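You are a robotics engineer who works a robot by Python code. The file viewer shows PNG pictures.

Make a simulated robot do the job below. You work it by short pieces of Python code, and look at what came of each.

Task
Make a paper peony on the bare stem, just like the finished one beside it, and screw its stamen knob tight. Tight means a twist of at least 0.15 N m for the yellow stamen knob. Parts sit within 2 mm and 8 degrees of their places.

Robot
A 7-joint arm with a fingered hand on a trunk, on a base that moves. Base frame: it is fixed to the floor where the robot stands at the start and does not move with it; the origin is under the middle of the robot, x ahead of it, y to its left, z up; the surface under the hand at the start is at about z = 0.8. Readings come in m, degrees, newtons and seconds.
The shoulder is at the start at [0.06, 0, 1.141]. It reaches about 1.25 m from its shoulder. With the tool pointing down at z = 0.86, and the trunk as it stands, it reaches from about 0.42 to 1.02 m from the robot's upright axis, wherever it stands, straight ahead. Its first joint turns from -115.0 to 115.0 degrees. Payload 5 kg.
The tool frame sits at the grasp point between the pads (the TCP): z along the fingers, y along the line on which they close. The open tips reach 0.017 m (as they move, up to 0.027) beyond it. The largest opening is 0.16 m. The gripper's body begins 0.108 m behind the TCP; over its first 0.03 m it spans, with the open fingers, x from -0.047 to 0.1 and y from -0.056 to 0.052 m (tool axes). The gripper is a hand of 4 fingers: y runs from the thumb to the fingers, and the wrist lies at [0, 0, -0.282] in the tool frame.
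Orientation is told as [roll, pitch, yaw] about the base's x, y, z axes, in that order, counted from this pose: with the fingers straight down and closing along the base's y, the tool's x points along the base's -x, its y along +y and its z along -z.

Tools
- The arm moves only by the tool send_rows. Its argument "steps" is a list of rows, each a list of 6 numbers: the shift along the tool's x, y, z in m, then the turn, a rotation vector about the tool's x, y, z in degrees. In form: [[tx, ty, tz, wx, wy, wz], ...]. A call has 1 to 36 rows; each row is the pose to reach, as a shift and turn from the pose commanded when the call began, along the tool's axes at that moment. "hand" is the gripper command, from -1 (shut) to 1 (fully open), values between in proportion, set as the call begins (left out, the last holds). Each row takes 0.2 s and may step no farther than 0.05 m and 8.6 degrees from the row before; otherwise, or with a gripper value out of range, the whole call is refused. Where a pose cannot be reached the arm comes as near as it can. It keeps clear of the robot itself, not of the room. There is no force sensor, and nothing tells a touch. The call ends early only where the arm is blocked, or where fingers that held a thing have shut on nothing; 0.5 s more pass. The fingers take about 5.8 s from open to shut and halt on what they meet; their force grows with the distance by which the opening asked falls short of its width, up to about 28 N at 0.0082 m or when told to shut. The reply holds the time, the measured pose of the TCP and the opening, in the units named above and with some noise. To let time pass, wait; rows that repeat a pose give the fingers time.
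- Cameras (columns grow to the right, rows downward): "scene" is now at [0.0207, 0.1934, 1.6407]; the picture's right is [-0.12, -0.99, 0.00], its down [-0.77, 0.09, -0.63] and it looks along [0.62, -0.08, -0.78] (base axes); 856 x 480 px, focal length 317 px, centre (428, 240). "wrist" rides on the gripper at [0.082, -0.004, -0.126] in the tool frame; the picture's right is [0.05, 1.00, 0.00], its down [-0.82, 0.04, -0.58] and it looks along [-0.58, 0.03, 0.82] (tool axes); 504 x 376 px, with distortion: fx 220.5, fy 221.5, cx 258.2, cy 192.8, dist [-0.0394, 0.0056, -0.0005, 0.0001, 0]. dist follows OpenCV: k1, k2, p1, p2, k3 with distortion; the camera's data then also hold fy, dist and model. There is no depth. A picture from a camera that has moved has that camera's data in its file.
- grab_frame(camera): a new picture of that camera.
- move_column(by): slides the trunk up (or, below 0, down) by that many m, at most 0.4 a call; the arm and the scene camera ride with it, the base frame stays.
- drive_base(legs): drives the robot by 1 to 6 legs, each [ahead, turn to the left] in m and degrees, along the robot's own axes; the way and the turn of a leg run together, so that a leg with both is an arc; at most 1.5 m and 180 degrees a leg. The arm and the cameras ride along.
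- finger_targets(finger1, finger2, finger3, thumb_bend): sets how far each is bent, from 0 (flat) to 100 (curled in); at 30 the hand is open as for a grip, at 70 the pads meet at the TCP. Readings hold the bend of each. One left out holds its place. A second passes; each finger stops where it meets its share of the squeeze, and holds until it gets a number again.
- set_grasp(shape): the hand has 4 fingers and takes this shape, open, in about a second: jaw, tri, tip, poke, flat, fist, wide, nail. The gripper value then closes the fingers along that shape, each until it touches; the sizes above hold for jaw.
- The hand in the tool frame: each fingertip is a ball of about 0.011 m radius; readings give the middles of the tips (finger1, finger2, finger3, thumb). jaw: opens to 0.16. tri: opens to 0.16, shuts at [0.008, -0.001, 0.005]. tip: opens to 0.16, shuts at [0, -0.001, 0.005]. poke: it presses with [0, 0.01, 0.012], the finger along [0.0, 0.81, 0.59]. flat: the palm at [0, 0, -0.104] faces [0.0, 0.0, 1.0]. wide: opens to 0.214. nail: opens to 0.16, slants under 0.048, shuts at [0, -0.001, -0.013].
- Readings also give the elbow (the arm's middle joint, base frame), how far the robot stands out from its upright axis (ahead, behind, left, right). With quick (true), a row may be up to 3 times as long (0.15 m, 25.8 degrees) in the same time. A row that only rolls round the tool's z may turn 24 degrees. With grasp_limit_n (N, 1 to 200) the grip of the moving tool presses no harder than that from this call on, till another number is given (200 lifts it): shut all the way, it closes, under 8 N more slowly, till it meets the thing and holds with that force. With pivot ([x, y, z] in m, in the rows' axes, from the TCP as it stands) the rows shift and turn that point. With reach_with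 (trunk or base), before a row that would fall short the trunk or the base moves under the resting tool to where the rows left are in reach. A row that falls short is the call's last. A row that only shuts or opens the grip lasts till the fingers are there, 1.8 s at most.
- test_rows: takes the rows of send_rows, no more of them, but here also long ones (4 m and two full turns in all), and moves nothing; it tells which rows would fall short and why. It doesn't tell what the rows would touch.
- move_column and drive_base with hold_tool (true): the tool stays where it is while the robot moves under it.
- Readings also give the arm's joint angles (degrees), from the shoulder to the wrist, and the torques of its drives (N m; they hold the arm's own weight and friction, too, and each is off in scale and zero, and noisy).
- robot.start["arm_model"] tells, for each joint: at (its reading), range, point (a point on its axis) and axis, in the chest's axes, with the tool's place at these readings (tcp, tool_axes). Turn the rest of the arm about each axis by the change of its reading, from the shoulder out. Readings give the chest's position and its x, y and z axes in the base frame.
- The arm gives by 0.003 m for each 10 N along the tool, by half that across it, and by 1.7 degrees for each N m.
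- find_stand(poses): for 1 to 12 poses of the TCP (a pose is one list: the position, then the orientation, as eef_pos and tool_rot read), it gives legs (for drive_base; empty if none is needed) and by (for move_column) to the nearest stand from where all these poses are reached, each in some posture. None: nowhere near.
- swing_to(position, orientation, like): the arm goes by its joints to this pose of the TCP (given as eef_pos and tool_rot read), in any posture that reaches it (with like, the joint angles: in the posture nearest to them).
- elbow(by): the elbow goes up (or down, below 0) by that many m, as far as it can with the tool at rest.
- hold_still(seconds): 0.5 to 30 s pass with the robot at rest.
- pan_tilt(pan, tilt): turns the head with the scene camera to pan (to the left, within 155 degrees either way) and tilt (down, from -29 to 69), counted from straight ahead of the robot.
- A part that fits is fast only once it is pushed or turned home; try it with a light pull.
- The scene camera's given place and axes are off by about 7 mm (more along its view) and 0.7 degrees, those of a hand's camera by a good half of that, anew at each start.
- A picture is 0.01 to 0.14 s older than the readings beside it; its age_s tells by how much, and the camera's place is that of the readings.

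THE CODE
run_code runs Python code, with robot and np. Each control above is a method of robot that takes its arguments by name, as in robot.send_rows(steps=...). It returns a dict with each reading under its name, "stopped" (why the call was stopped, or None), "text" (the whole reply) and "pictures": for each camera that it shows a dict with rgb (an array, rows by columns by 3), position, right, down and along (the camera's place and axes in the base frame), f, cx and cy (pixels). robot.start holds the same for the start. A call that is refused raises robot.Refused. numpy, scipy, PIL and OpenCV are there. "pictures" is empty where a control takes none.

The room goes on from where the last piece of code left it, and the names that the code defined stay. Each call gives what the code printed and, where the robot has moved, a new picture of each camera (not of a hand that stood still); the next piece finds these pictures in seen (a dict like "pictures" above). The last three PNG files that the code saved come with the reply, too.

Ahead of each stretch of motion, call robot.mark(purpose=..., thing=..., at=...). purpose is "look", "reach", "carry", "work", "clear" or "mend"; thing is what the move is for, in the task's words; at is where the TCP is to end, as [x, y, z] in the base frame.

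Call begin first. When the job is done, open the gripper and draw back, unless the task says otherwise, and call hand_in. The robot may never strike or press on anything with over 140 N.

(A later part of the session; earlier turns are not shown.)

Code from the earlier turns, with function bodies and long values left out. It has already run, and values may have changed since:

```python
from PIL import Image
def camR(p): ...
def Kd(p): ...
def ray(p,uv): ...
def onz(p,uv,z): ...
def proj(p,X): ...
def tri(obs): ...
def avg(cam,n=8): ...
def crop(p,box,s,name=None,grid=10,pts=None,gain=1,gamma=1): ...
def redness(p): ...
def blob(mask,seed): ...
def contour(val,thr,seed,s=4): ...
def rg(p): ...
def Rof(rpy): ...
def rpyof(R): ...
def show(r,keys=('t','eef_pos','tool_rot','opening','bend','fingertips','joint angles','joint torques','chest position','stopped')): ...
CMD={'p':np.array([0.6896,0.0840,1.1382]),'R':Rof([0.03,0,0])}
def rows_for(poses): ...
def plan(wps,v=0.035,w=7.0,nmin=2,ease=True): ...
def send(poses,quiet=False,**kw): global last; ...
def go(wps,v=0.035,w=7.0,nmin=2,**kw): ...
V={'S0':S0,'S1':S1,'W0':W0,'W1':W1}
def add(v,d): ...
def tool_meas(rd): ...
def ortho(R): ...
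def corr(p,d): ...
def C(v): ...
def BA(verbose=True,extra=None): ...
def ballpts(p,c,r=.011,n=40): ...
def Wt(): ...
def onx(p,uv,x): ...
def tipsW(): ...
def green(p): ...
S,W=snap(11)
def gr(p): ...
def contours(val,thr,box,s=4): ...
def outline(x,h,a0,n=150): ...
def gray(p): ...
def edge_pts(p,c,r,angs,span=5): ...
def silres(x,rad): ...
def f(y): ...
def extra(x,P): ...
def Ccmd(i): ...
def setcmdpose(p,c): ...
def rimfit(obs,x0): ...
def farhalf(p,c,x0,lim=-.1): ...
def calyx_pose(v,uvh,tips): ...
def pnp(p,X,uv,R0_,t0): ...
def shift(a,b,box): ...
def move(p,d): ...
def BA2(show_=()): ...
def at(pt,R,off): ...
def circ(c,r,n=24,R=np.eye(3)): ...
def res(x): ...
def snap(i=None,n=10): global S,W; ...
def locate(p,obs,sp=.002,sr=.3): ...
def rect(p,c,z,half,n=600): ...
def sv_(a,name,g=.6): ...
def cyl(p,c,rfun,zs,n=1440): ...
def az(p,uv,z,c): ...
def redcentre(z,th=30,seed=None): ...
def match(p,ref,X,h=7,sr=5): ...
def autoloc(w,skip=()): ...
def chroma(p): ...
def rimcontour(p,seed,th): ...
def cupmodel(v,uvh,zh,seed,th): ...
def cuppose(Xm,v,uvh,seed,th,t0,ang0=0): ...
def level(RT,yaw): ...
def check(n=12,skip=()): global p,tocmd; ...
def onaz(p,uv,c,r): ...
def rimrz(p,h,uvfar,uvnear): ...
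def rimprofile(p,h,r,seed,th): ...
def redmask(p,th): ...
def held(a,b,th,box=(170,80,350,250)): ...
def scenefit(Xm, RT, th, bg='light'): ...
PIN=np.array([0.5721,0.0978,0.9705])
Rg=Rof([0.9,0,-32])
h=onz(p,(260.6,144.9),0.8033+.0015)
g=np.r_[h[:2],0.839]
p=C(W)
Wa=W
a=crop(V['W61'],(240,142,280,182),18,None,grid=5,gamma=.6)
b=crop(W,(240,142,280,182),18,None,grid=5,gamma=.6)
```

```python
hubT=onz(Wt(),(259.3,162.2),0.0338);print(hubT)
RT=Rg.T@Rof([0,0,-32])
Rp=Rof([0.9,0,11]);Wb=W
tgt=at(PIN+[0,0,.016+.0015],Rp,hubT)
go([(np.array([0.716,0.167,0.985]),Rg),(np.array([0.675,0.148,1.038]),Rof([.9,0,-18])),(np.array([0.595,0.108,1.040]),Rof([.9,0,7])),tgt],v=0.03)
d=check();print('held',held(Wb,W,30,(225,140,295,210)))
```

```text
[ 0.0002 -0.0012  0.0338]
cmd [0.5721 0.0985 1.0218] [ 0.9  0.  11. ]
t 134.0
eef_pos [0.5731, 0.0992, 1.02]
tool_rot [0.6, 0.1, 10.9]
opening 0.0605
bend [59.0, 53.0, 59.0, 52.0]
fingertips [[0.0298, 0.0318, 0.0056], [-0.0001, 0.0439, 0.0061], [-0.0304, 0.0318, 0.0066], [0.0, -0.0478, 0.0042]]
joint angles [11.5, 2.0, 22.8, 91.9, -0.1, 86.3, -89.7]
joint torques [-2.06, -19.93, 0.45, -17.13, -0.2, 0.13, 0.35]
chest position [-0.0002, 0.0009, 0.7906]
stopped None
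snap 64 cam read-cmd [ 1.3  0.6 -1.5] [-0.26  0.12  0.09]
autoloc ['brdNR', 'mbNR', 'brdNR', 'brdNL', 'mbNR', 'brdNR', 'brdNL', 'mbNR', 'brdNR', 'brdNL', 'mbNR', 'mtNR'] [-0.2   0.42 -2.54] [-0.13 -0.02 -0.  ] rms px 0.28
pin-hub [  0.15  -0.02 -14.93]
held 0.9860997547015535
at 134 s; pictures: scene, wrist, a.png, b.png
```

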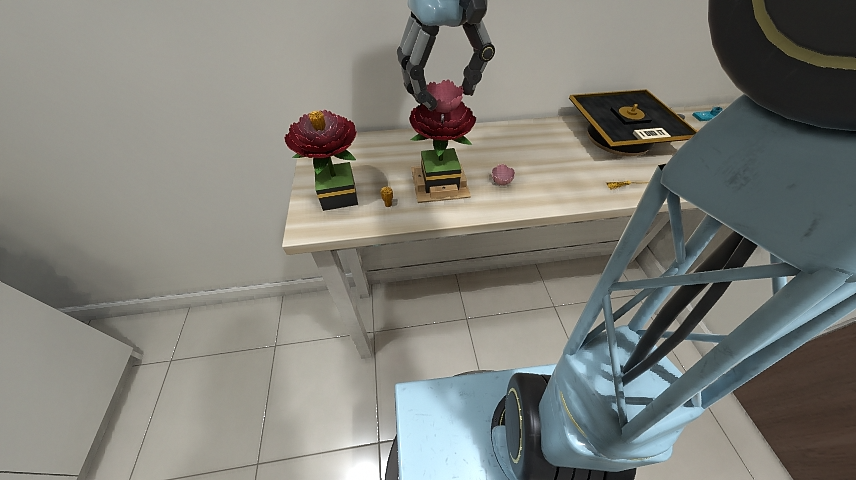

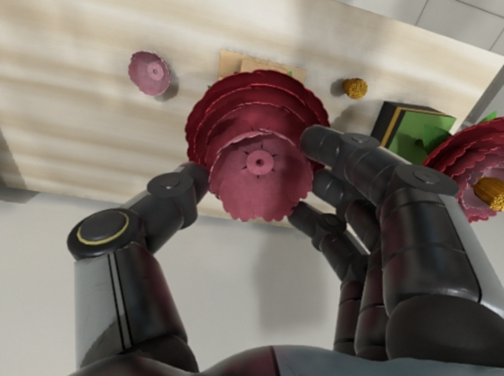

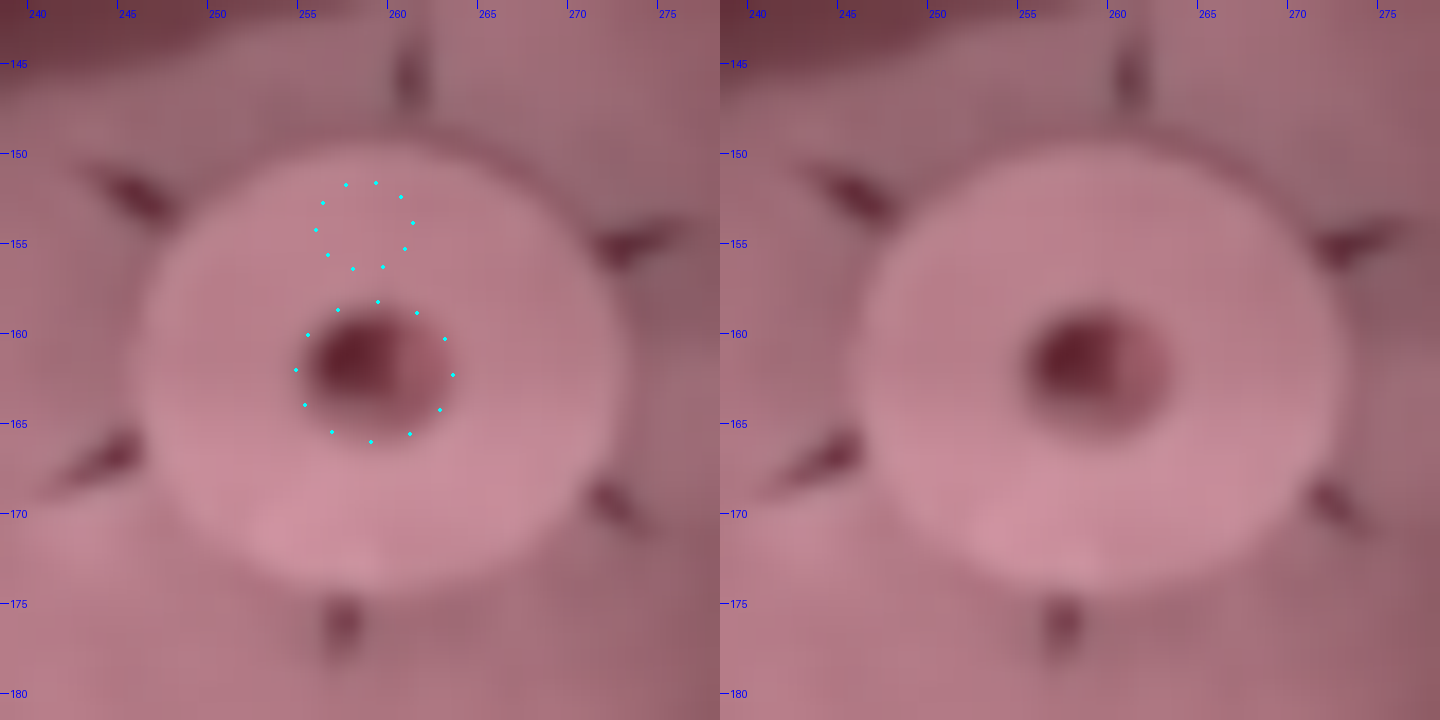

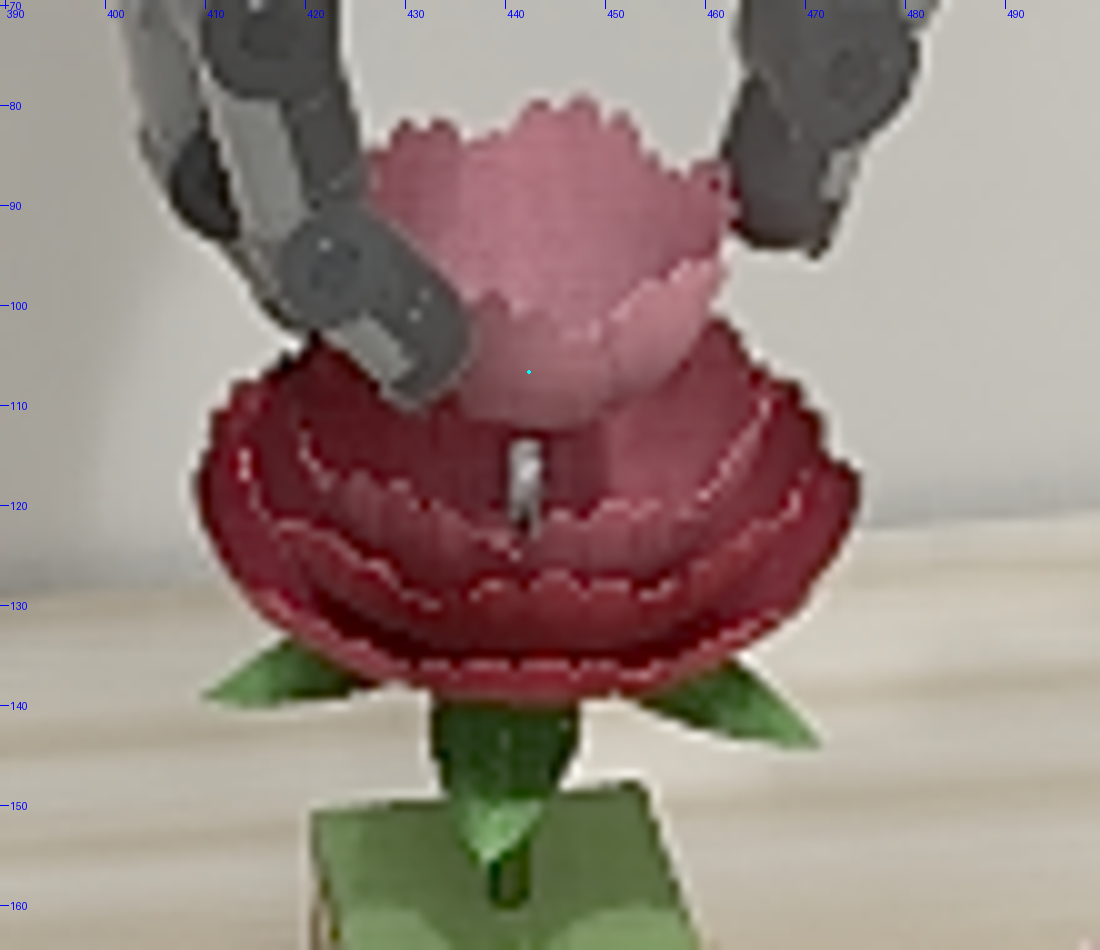

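```python
go([(CMD['p']+[0,0,-.010],Rp)],v=0.01)
d=check();print('held',held(Wb,W,30,(225,140,295,210)))
```

```text
cmd [0.5721 0.0985 1.0118] [ 0.9  0.  11. ]
t 135.2
eef_pos [0.5734, 0.0987, 1.0078]
tool_rot [0.6, 0.2, 10.8]
opening 0.0605
bend [59.0, 53.0, 59.0, 52.0]
fingertips [[0.0298, 0.0318, 0.0056], [-0.0001, 0.0439, 0.0061], [-0.0304, 0.0318, 0.0066], [0.0, -0.0478, 0.0042]]
joint angles [11.5, 2.1, 22.8, 93.1, -0.1, 85.2, -89.6]
joint torques [-1.45, -19.85, 0.69, -16.43, -0.24, 0.07, 0.3]
chest position [-0.0002, 0.0009, 0.7906]
stopped None
snap 65 cam read-cmd [ 0.8  2.1 -0.7] [-0.34  0.15 -0.04]
autoloc ['brdNR', 'mbNR', 'brdNR', 'brdNL', 'mbNR', 'brdNR', 'brdNL', 'mbNR', 'mtNR', 'brdNR', 'brdNL', 'mbNR', 'mtNR'] [-0.26  0.25 -3.34] [-0.12  0.04 -0.11] rms px 0.22
pin-hub [ 0.32  0.24 -4.06]
held 0.9881196231052847
at 135 s; pictures: scene, wrist, a.png, b.png
```

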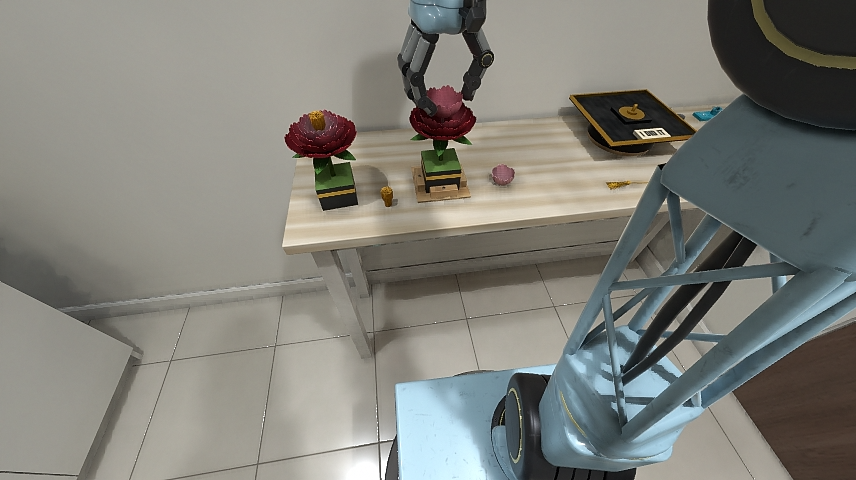

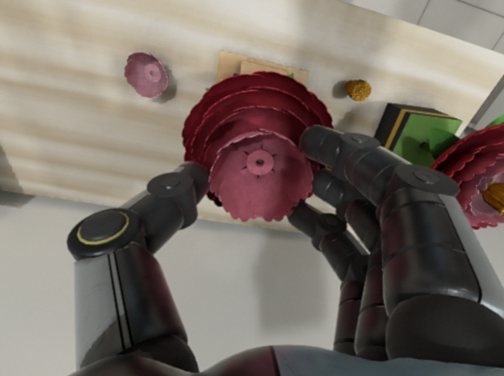

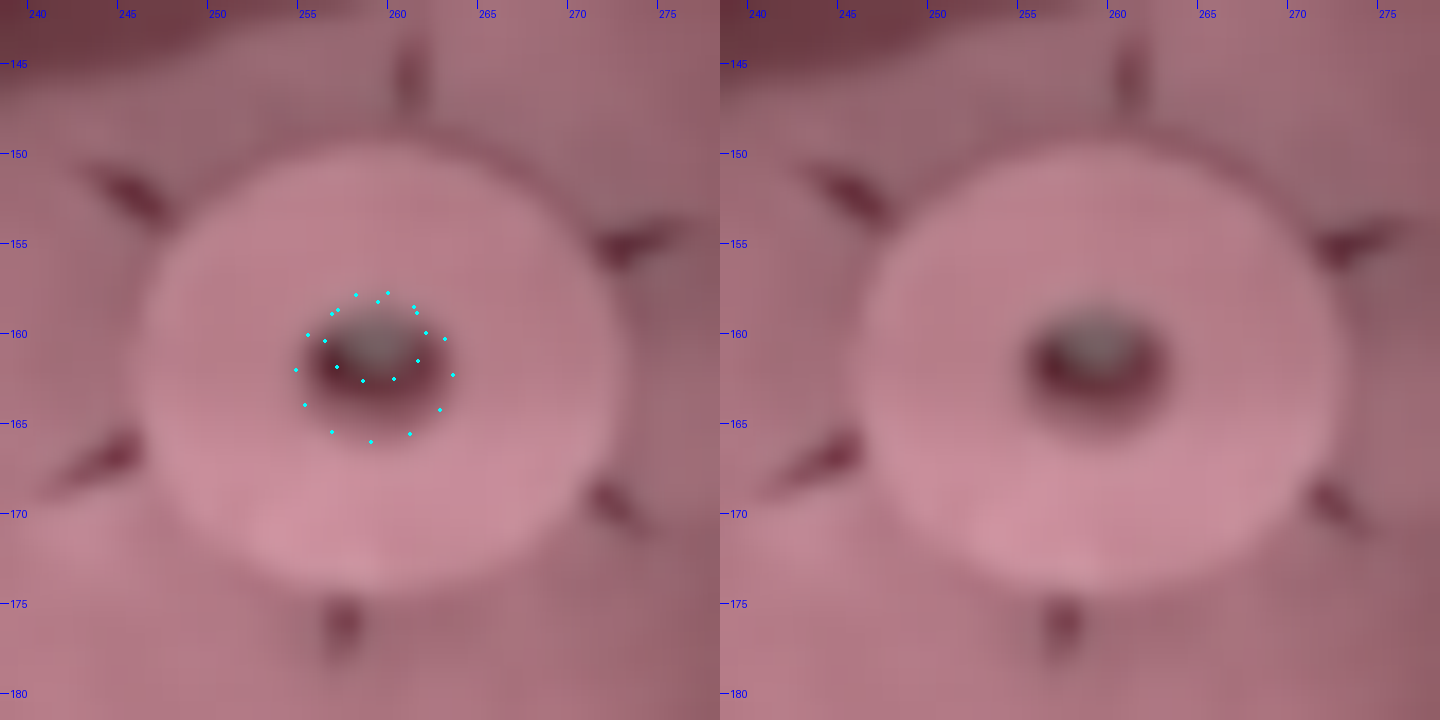

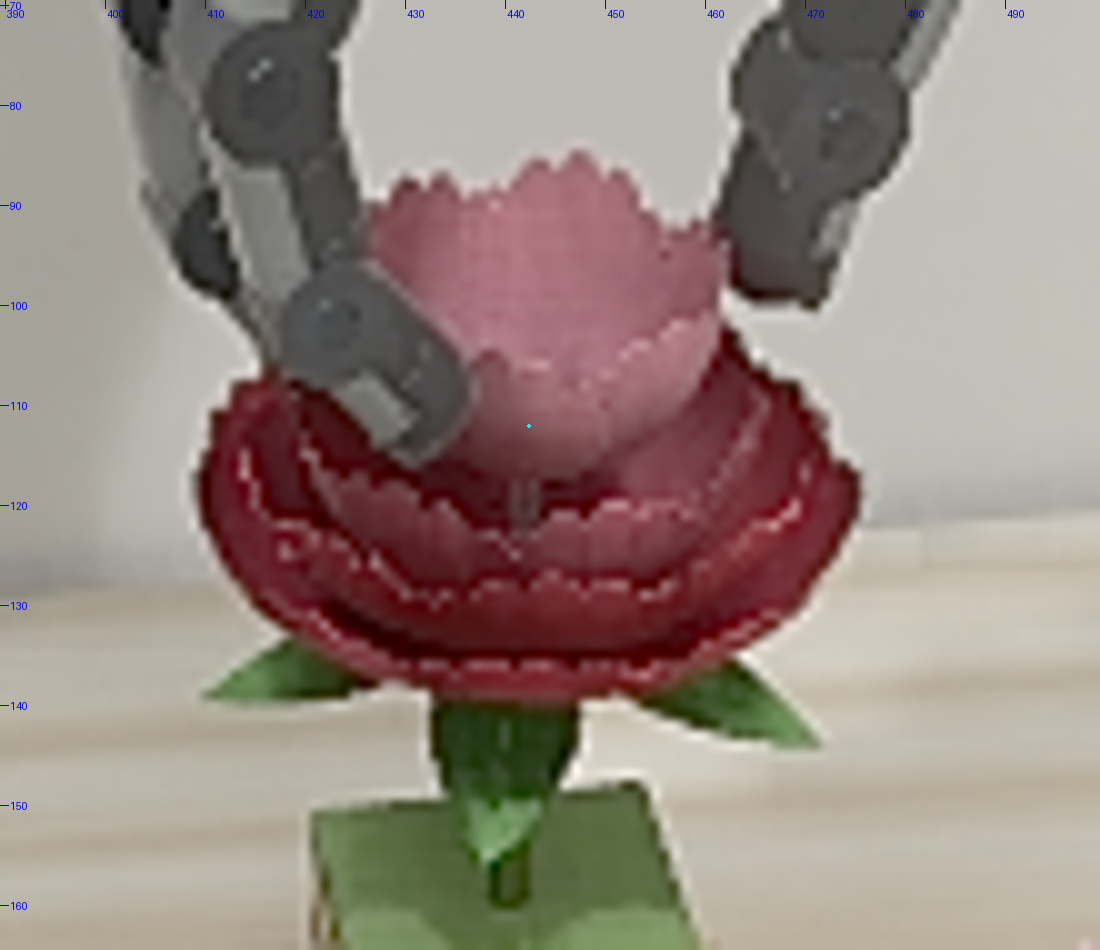

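```python
go([(CMD['p']+[0.0001,0.0001,-.0055],Rp)],v=0.005)
d=check();print('held',held(Wb,W,30,(225,140,295,210)))
```

```text
cmd [0.5722 0.0986 1.0063] [ 0.9  0.  11. ]
t 136.2
eef_pos [0.5726, 0.097, 1.0048]
tool_rot [0.6, 0.2, 10.8]
opening 0.0605
bend [59.0, 53.0, 59.0, 52.0]
fingertips [[0.0298, 0.0318, 0.0056], [-0.0001, 0.0439, 0.0061], [-0.0304, 0.0318, 0.0066], [0.0, -0.0478, 0.0042]]
joint angles [11.5, 2.1, 22.7, 93.7, -0.2, 84.5, -89.6]
joint torques [-1.2, -20.44, -0.01, -16.84, -0.1, 0.22, 0.38]
chest position [-0.0001, 0.0009, 0.7906]
stopped None
snap 66 cam read-cmd [ 2.1  0.3 -0.6] [-0.27  0.16  0.05]
autoloc ['brdNR', 'mbNR', 'brdNR', 'brdNL', 'mbNR', 'brdNR', 'brdNL', 'mbNR', 'mtNR', 'brdNR', 'brdNL', 'mbNR', 'mtNR'] [-0.12 -0.11 -2.25] [-0.2  -0.02 -0.14] rms px 0.21
pin-hub [-0.08  0.76  0.32]
held 0.9905505341002465
at 136 s; pictures: scene, wrist, a.png, b.png
```

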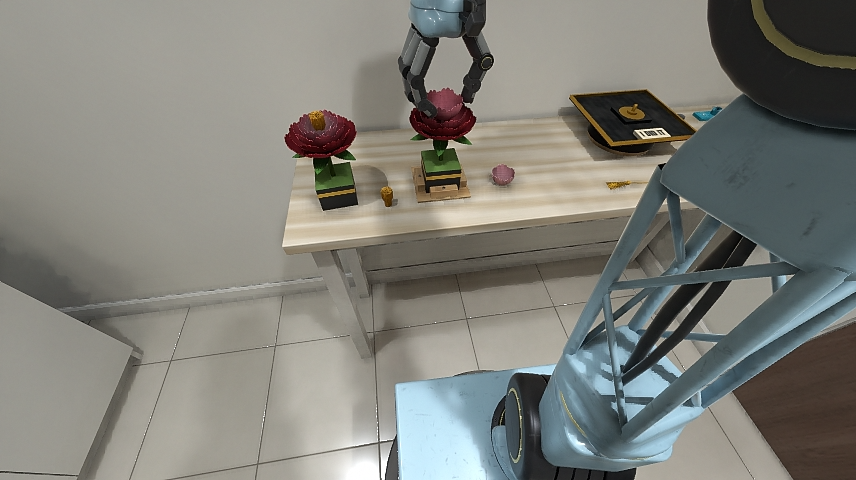

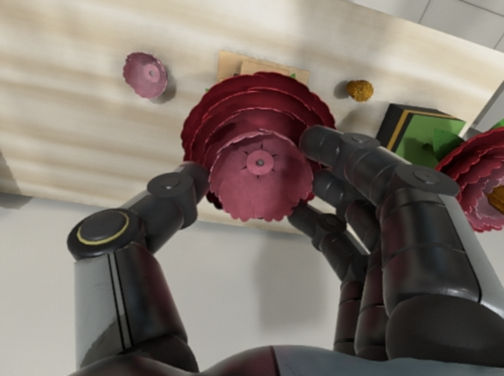

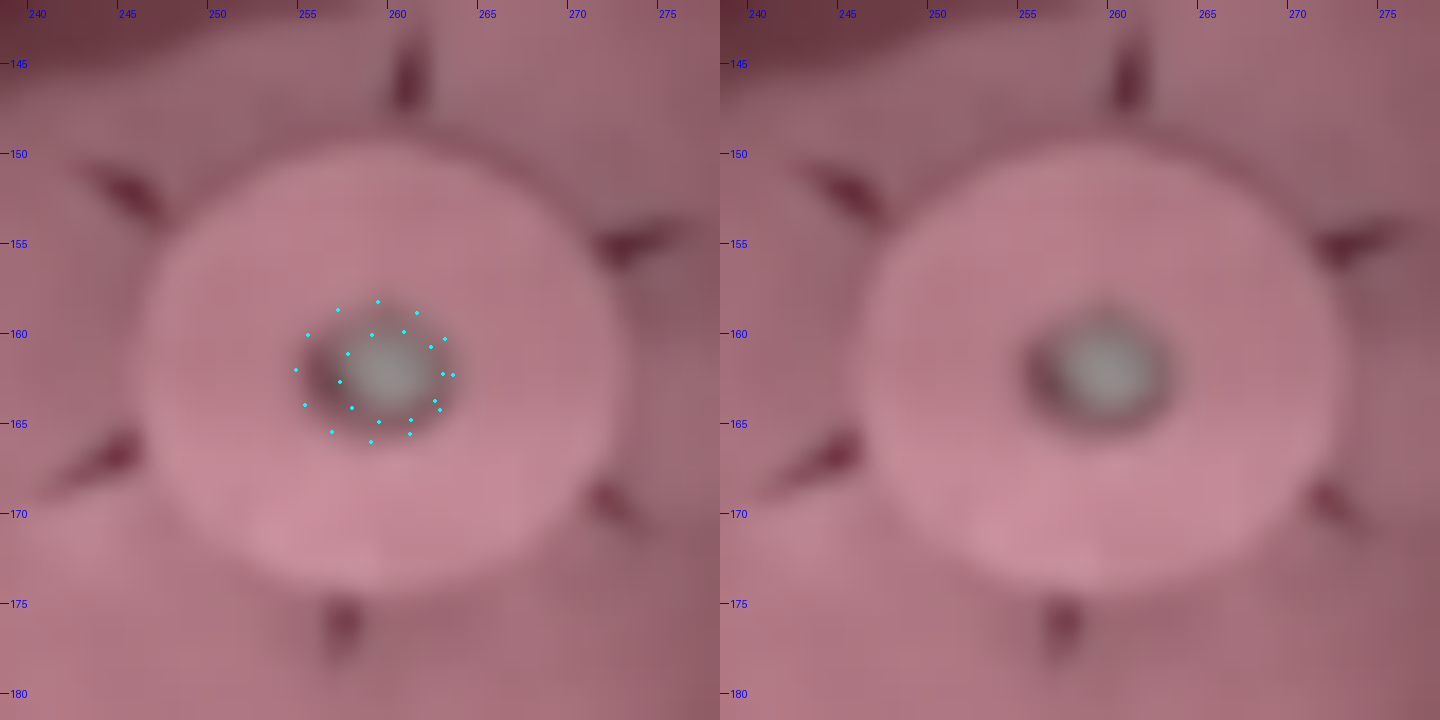

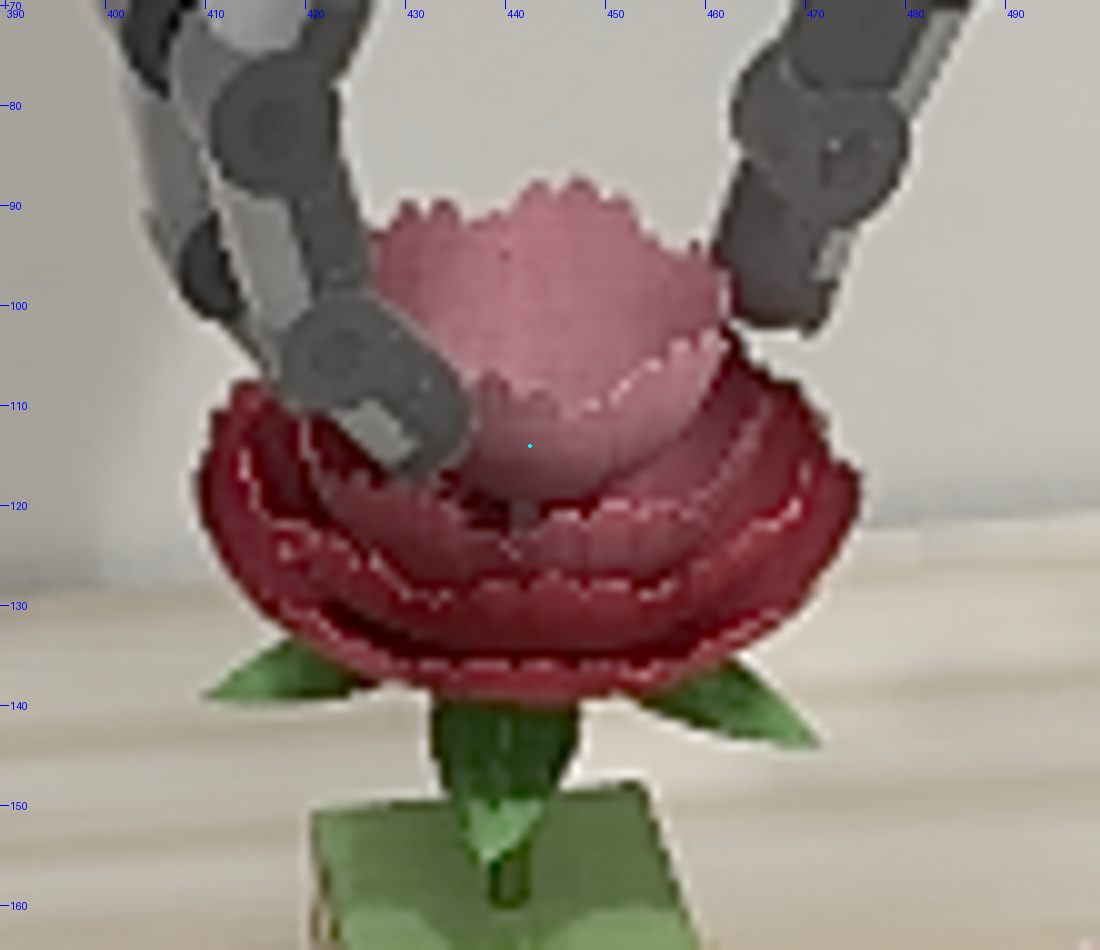

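```python
robot.mark(purpose='clear',thing='fourth petal cup (mauve)',at=[0.572,0.099,1.03])
send([(CMD['p'],Rp)],hand=0.084/0.08-1)
snap(n=12)
p,tocmd=autoloc(W)
pts=np.vstack([proj(p,circ(np.r_[PIN[:2],0.953],.011)),proj(p,circ(np.r_[PIN[:2],0.953],.003,n=10)),proj(p,circ(np.r_[PIN[:2],0.9855],.035,n=60)),proj(p,PIN)[None]])
crop(W,(170,70,350,250),5,'a.png',gamma=.6,pts=pts)
crop(S,(390,70,500,165),10,'b.png',gamma=.6,pts=np.vstack([proj(C(S),circ(np.r_[PIN[:2],0.9855],.035,n=60))]))
```

```text
cmd [0.5722 0.0986 1.0063] [ 0.9  0.  11. ]
t 137.8
eef_pos [0.5724, 0.097, 1.0048]
tool_rot [0.6, 0.2, 10.8]
opening 0.0852
bend [49.0, 49.0, 49.0, 48.0]
fingertips [[0.0304, 0.0525, 0.0075], [0.0008, 0.0534, 0.0052], [-0.0297, 0.0521, 0.0063], [0.0005, -0.0559, 0.0042]]
joint angles [11.5, 2.1, 22.7, 93.7, -0.1, 84.5, -89.7]
joint torques [-1.66, -20.38, 0.59, -17.12, -0.17, 0.09, 0.38]
chest position [-0.0002, 0.0009, 0.7906]
stopped None
snap 67 cam read-cmd [ 1.9  0.2 -0.6] [-0.27  0.17  0.05]
autoloc ['brdNR', 'mbNR', 'brdNR', 'brdNL', 'mbNR', 'brdNR', 'brdNL', 'mbNR', 'mtNR', 'brdNR', 'brdNL', 'mbNR', 'mtNR'] [-0.21 -0.13 -2.35] [-0.19 -0.01 -0.1 ] rms px 0.2
at 138 s; pictures: scene, wrist, a.png, b.png
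```

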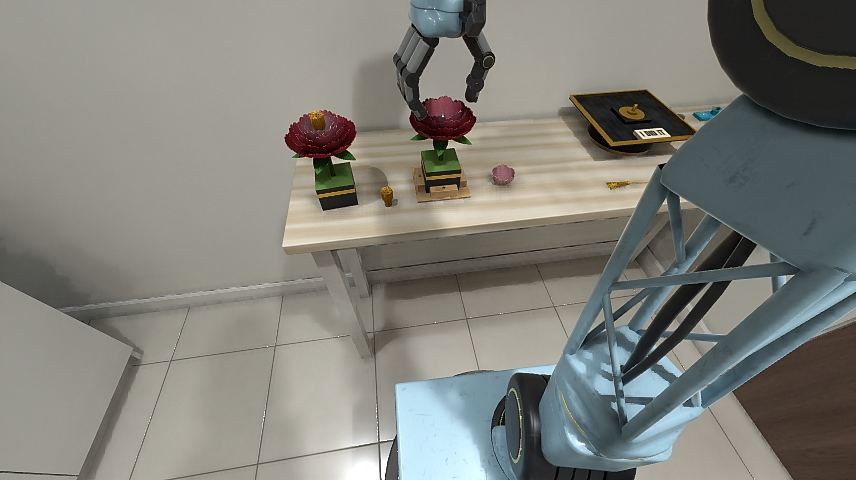

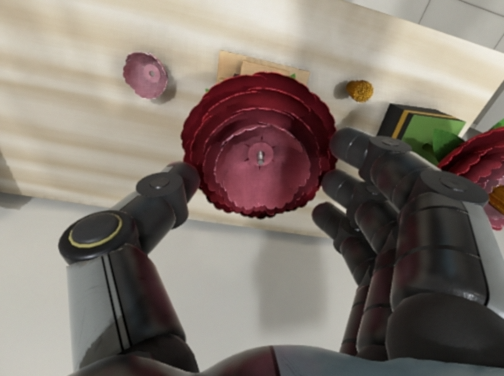

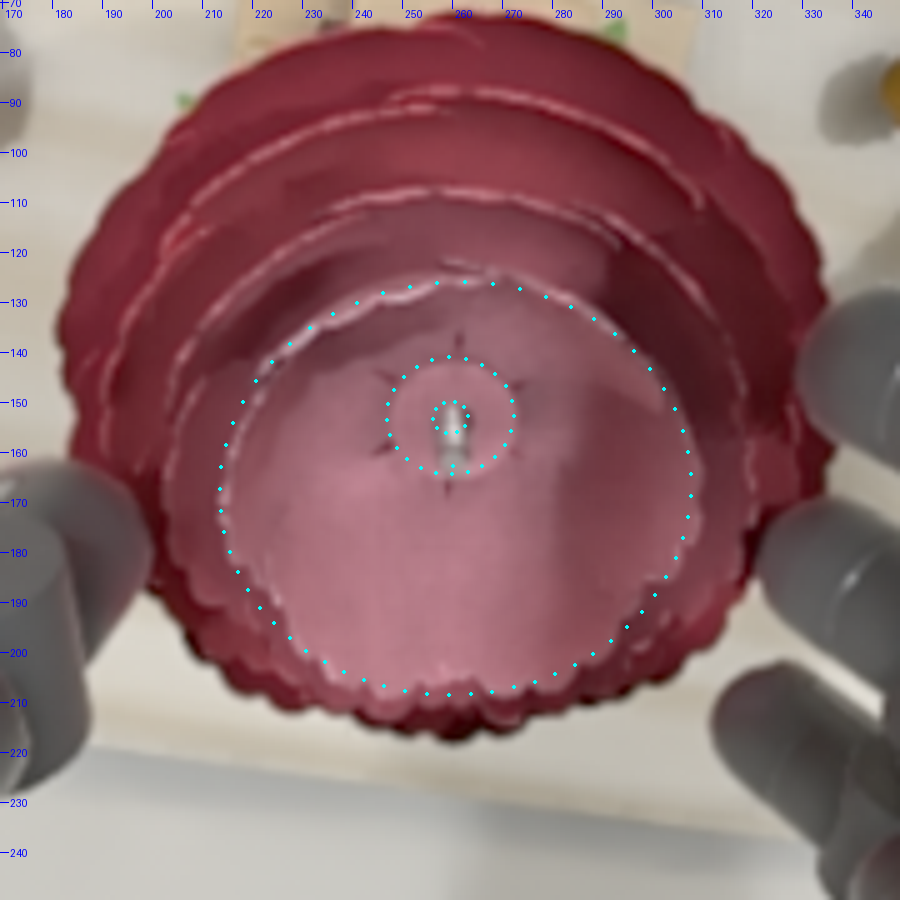

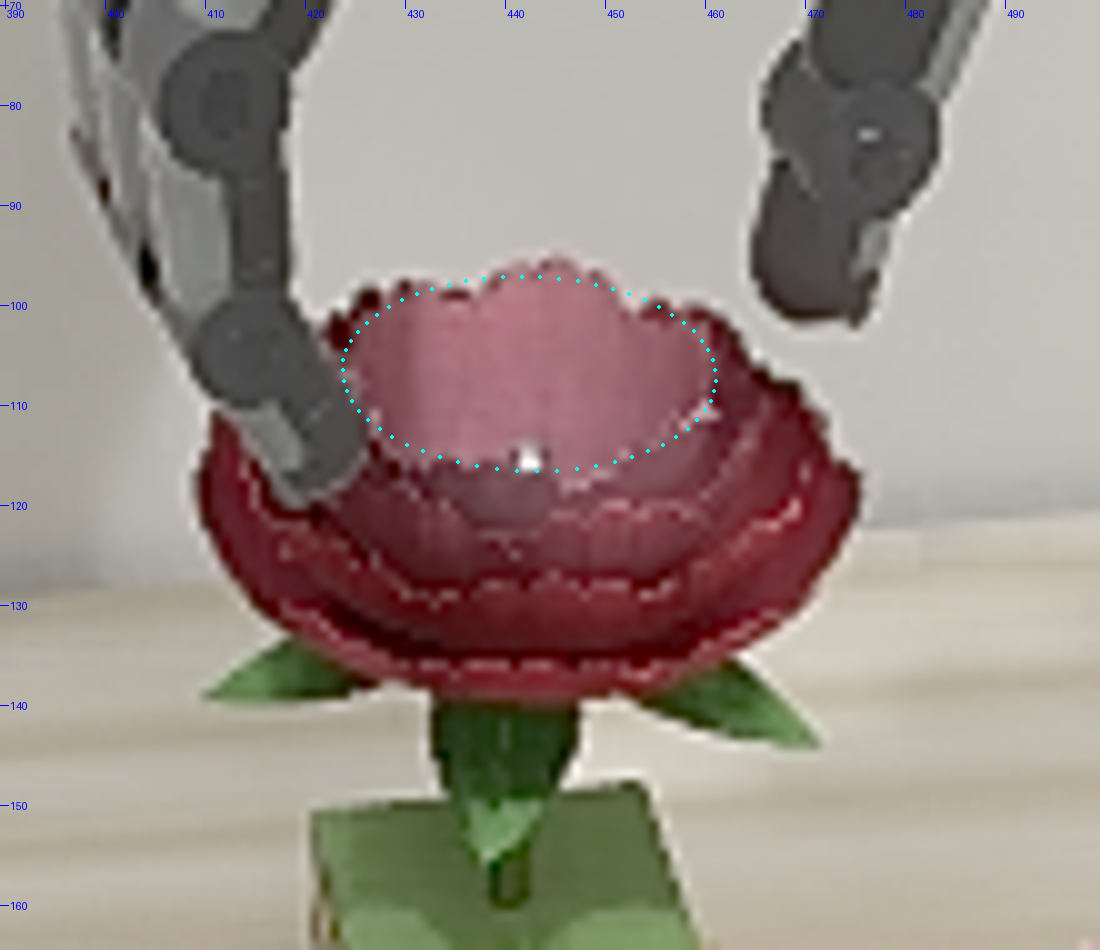

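```python
c5=np.array([0.5607,-0.048,0.8033])
Rg=Rof([0.9,0,11])
robot.mark(purpose='reach',thing='fifth petal cup (pale pink)',at=[0.5607,-0.048,0.834])
go([(np.array([0.572,0.094,1.030]),Rg),(np.array([0.565,0.0,1.030]),Rg),(np.array([0.561,-0.048,0.975]),Rg),(np.array([0.5607,-0.048,0.866]),Rg)],hand=0.068/0.08-1,grasp_limit_n=200)
snap(n=14)
p=C(W)
crop(W,(215,105,305,195),11,'a.png',gamma=.7,pts=np.vstack([proj(p,circ(c5+[0,0,.0285],.025,n=36)),proj(p,circ(c5+[0,0,.0015],.0035,n=8))]))
crop(S,(470,140,540,195),16,'b.png',gamma=.7)
```

```text
cmd [ 0.5607 -0.048   0.866 ] [ 0.9  0.  11. ]
t 140.5
eef_pos [0.5603, -0.0492, 0.8634]
tool_rot [0.7, 0.2, 11.0]
opening 0.0677
bend [53.0, 53.0, 53.0, 53.0]
fingertips [[0.03, 0.0453, 0.0074], [-0.0003, 0.0453, 0.0064], [-0.0302, 0.0445, 0.007], [0.0002, -0.0469, 0.0045]]
joint angles [18.7, 2.5, 13.2, 110.8, 0.1, 67.1, -106.5]
joint torques [-1.46, -21.13, 0.25, -15.97, -0.19, 0.06, 0.31]
chest position [-0.0002, 0.0009, 0.7906]
stopped None
snap 68 cam read-cmd [ 0.4  0.6 -2.2] [-0.12  0.19  0.04]
at 141 s; pictures: scene, wrist, a.png, b.png
```

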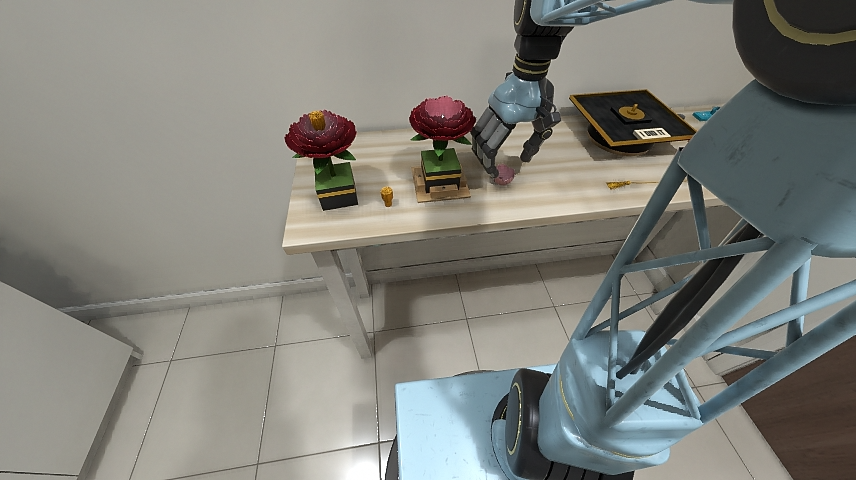

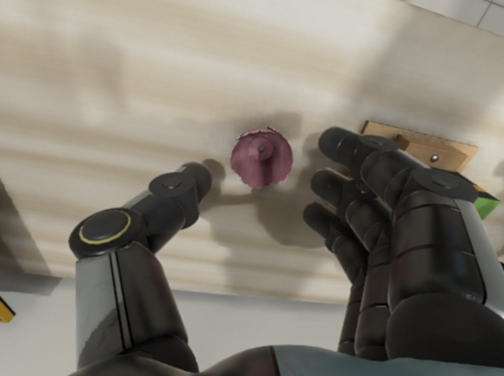

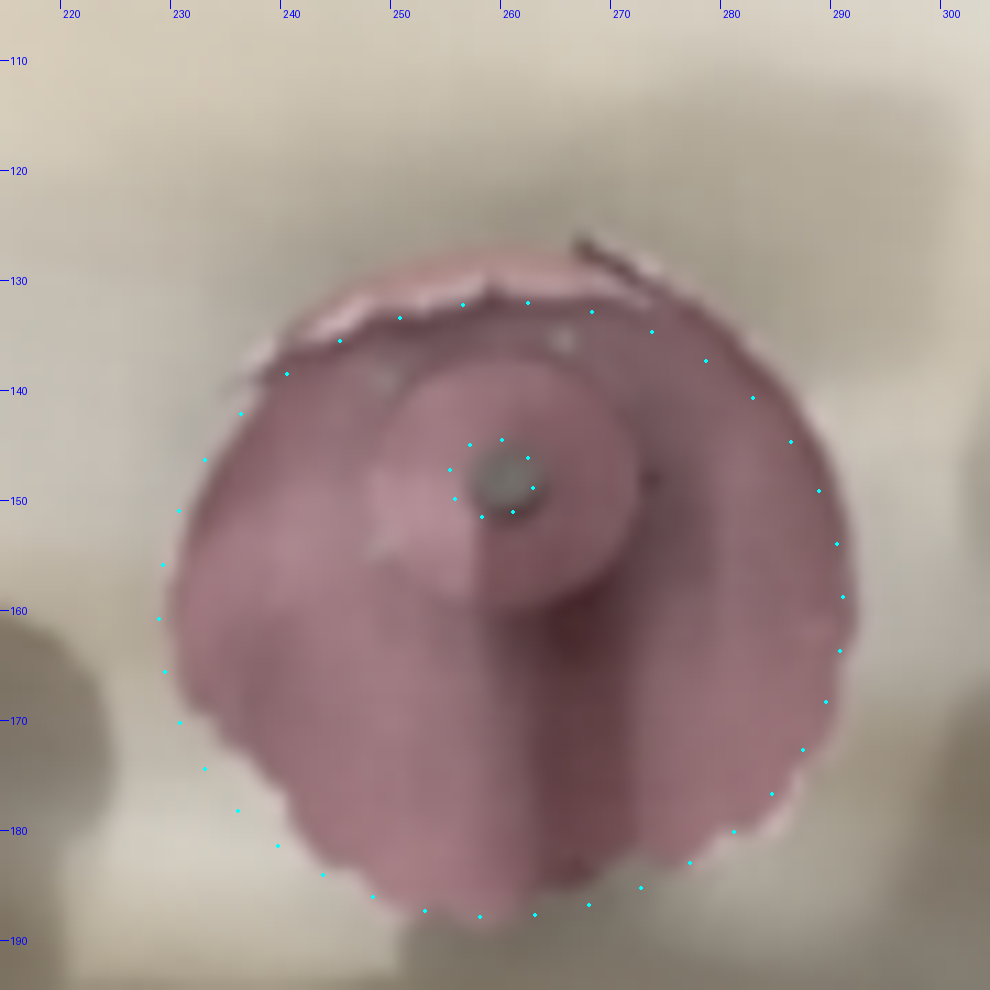

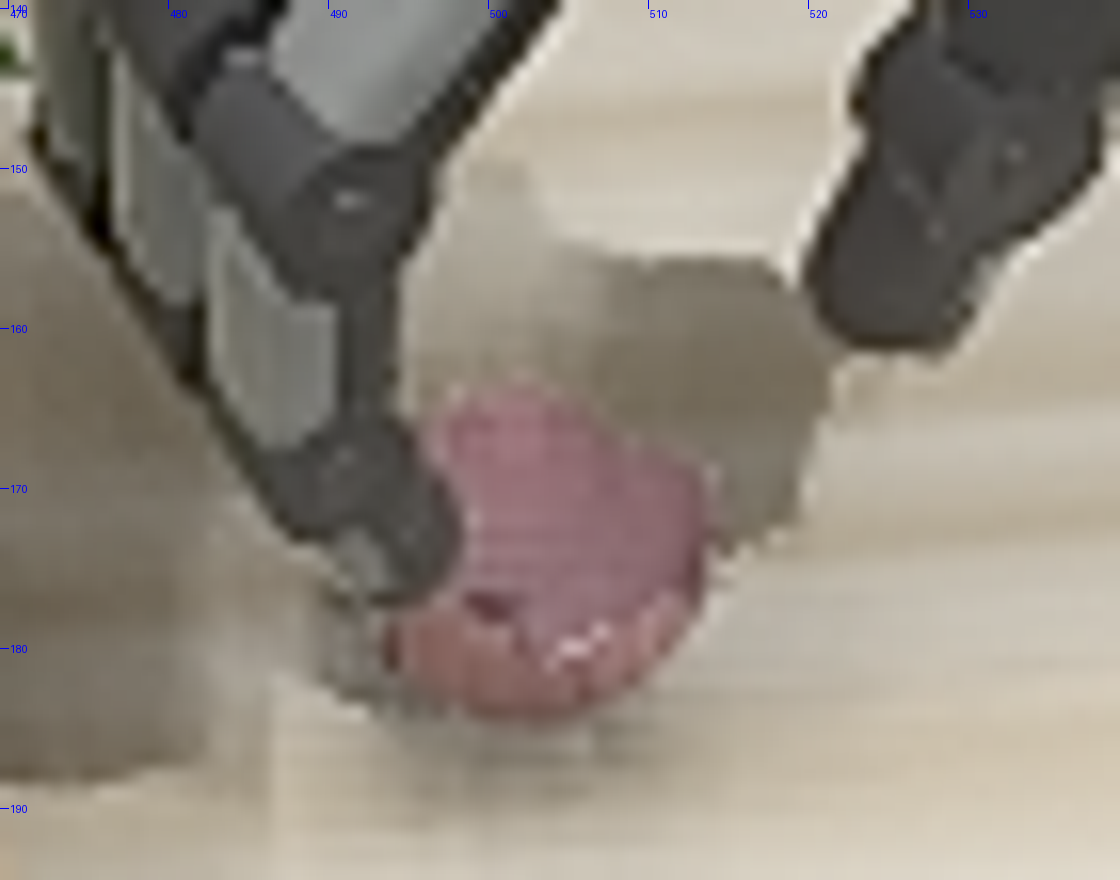

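```python
h=onz(p,(260.7,148.6),0.8033+.002);print(h)
Rg=Rof([0.2,0,11])
g=np.r_[h[:2],0.835]+Rg@[0,0.001,0]
go([(g,Rg)],v=0.02)
snap(n=12)
p=C(W)
crop(W,(190,110,330,240),8,'a.png',gamma=.7,pts=np.vstack([proj(p,circ(h+[0,0,.027],.025,n=48)),proj(p,circ(h,.0035,n=8)),proj(p,np.array(tipsW()))]))
```

```text
[ 0.5607 -0.0466  0.8053]
cmd [ 0.5605 -0.0456  0.835 ] [ 0.2  0.  11. ]
t 141.7
eef_pos [0.5626, -0.0459, 0.833]
tool_rot [0.2, 0.0, 10.9]
opening 0.0677
bend [53.0, 53.0, 53.0, 53.0]
fingertips [[0.03, 0.0453, 0.0074], [-0.0003, 0.0453, 0.0064], [-0.0302, 0.0445, 0.007], [0.0002, -0.0469, 0.0045]]
joint angles [18.2, 3.6, 13.4, 113.7, -0.7, 62.8, -105.4]
joint torques [-1.54, -21.37, 0.25, -15.57, -0.09, 0.05, 0.31]
chest position [-0.0002, 0.0009, 0.7906]
stopped None
snap 69 cam read-cmd [ 0.6 -0.8 -2. ] [ 0.05 -0.12 -0.18]
at 142 s; pictures: scene, wrist, a.png
```

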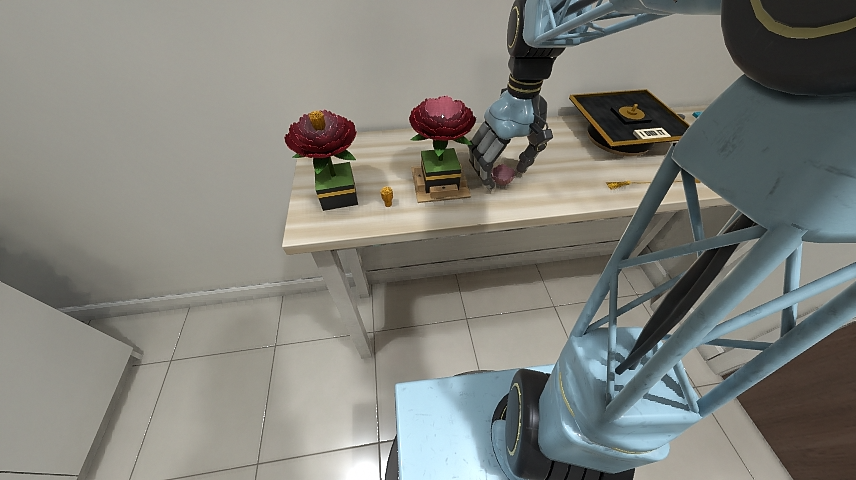

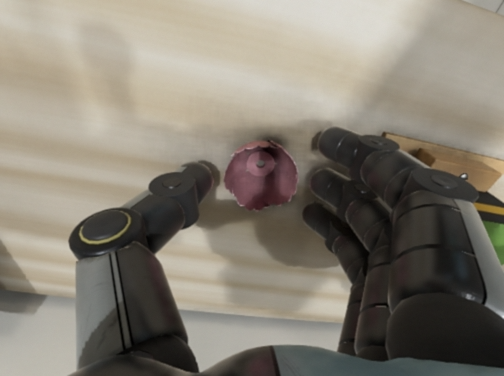

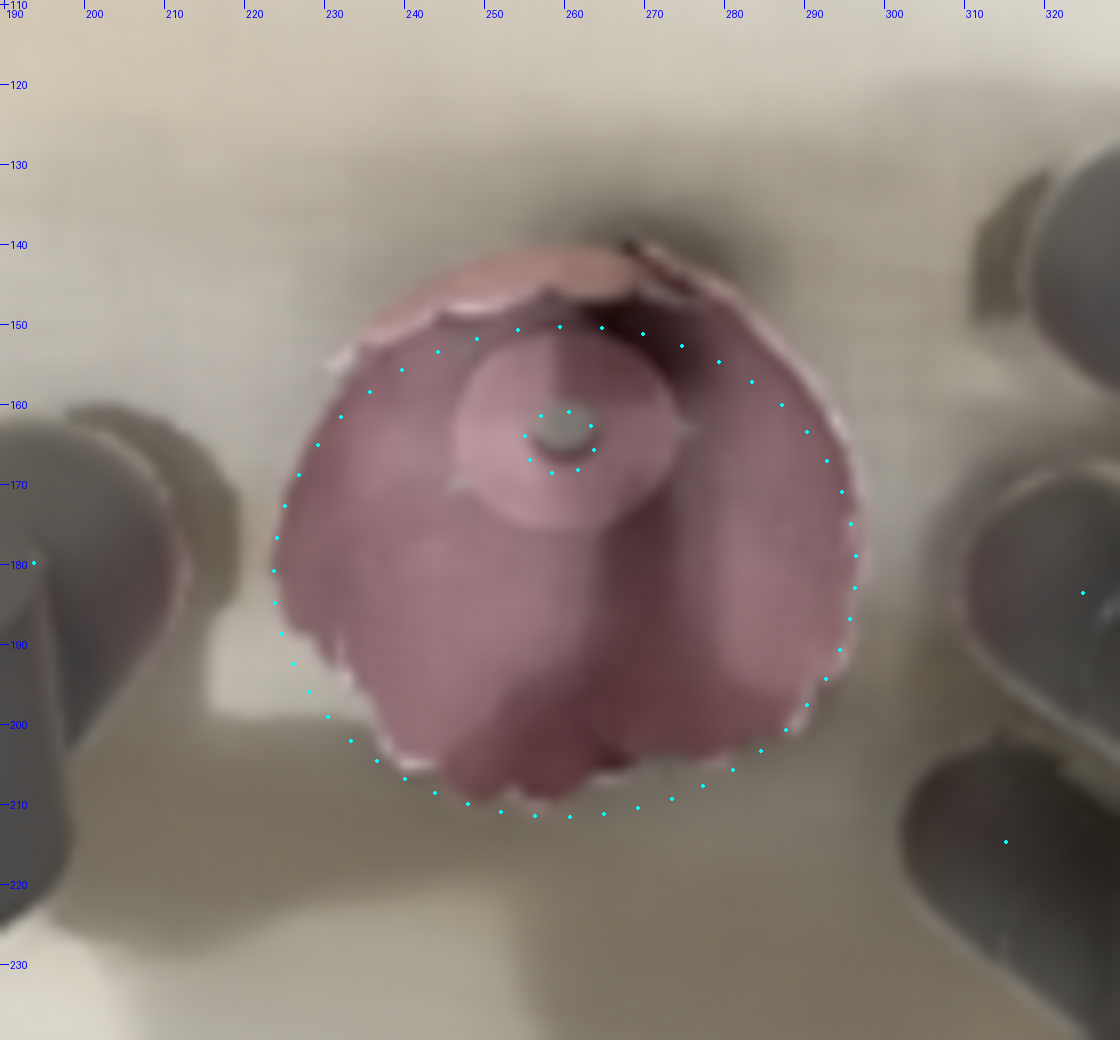

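```python
send([(g,Rg)]*5,hand=-1,grasp_limit_n=4)
snap(n=10);Wa=W
crop(W,(190,110,330,240),8,'a.png',gamma=.7)
```

```text
cmd [ 0.5605 -0.0456  0.835 ] [ 0.2  0.  11. ]
t 144.7
eef_pos [0.5624, -0.0459, 0.8332]
tool_rot [0.2, 0.0, 10.9]
opening 0.0412
bend [66.0, 57.0, 66.0, 56.0]
fingertips [[0.0305, 0.019, 0.0069], [0.0, 0.0351, 0.0056], [-0.0302, 0.0178, 0.0074], [-0.0011, -0.0401, 0.004]]
joint angles [18.2, 3.6, 13.4, 113.7, -0.7, 62.8, -105.4]
joint torques [-1.54, -21.67, 0.44, -15.39, -0.19, 0.11, 0.38]
chest position [-0.0002, 0.0009, 0.7906]
stopped None
snap 70 cam read-cmd [ 0.4 -0.8 -1.9] [ 0.05 -0.13 -0.17]
at 145 s; pictures: scene, wrist, a.png
```

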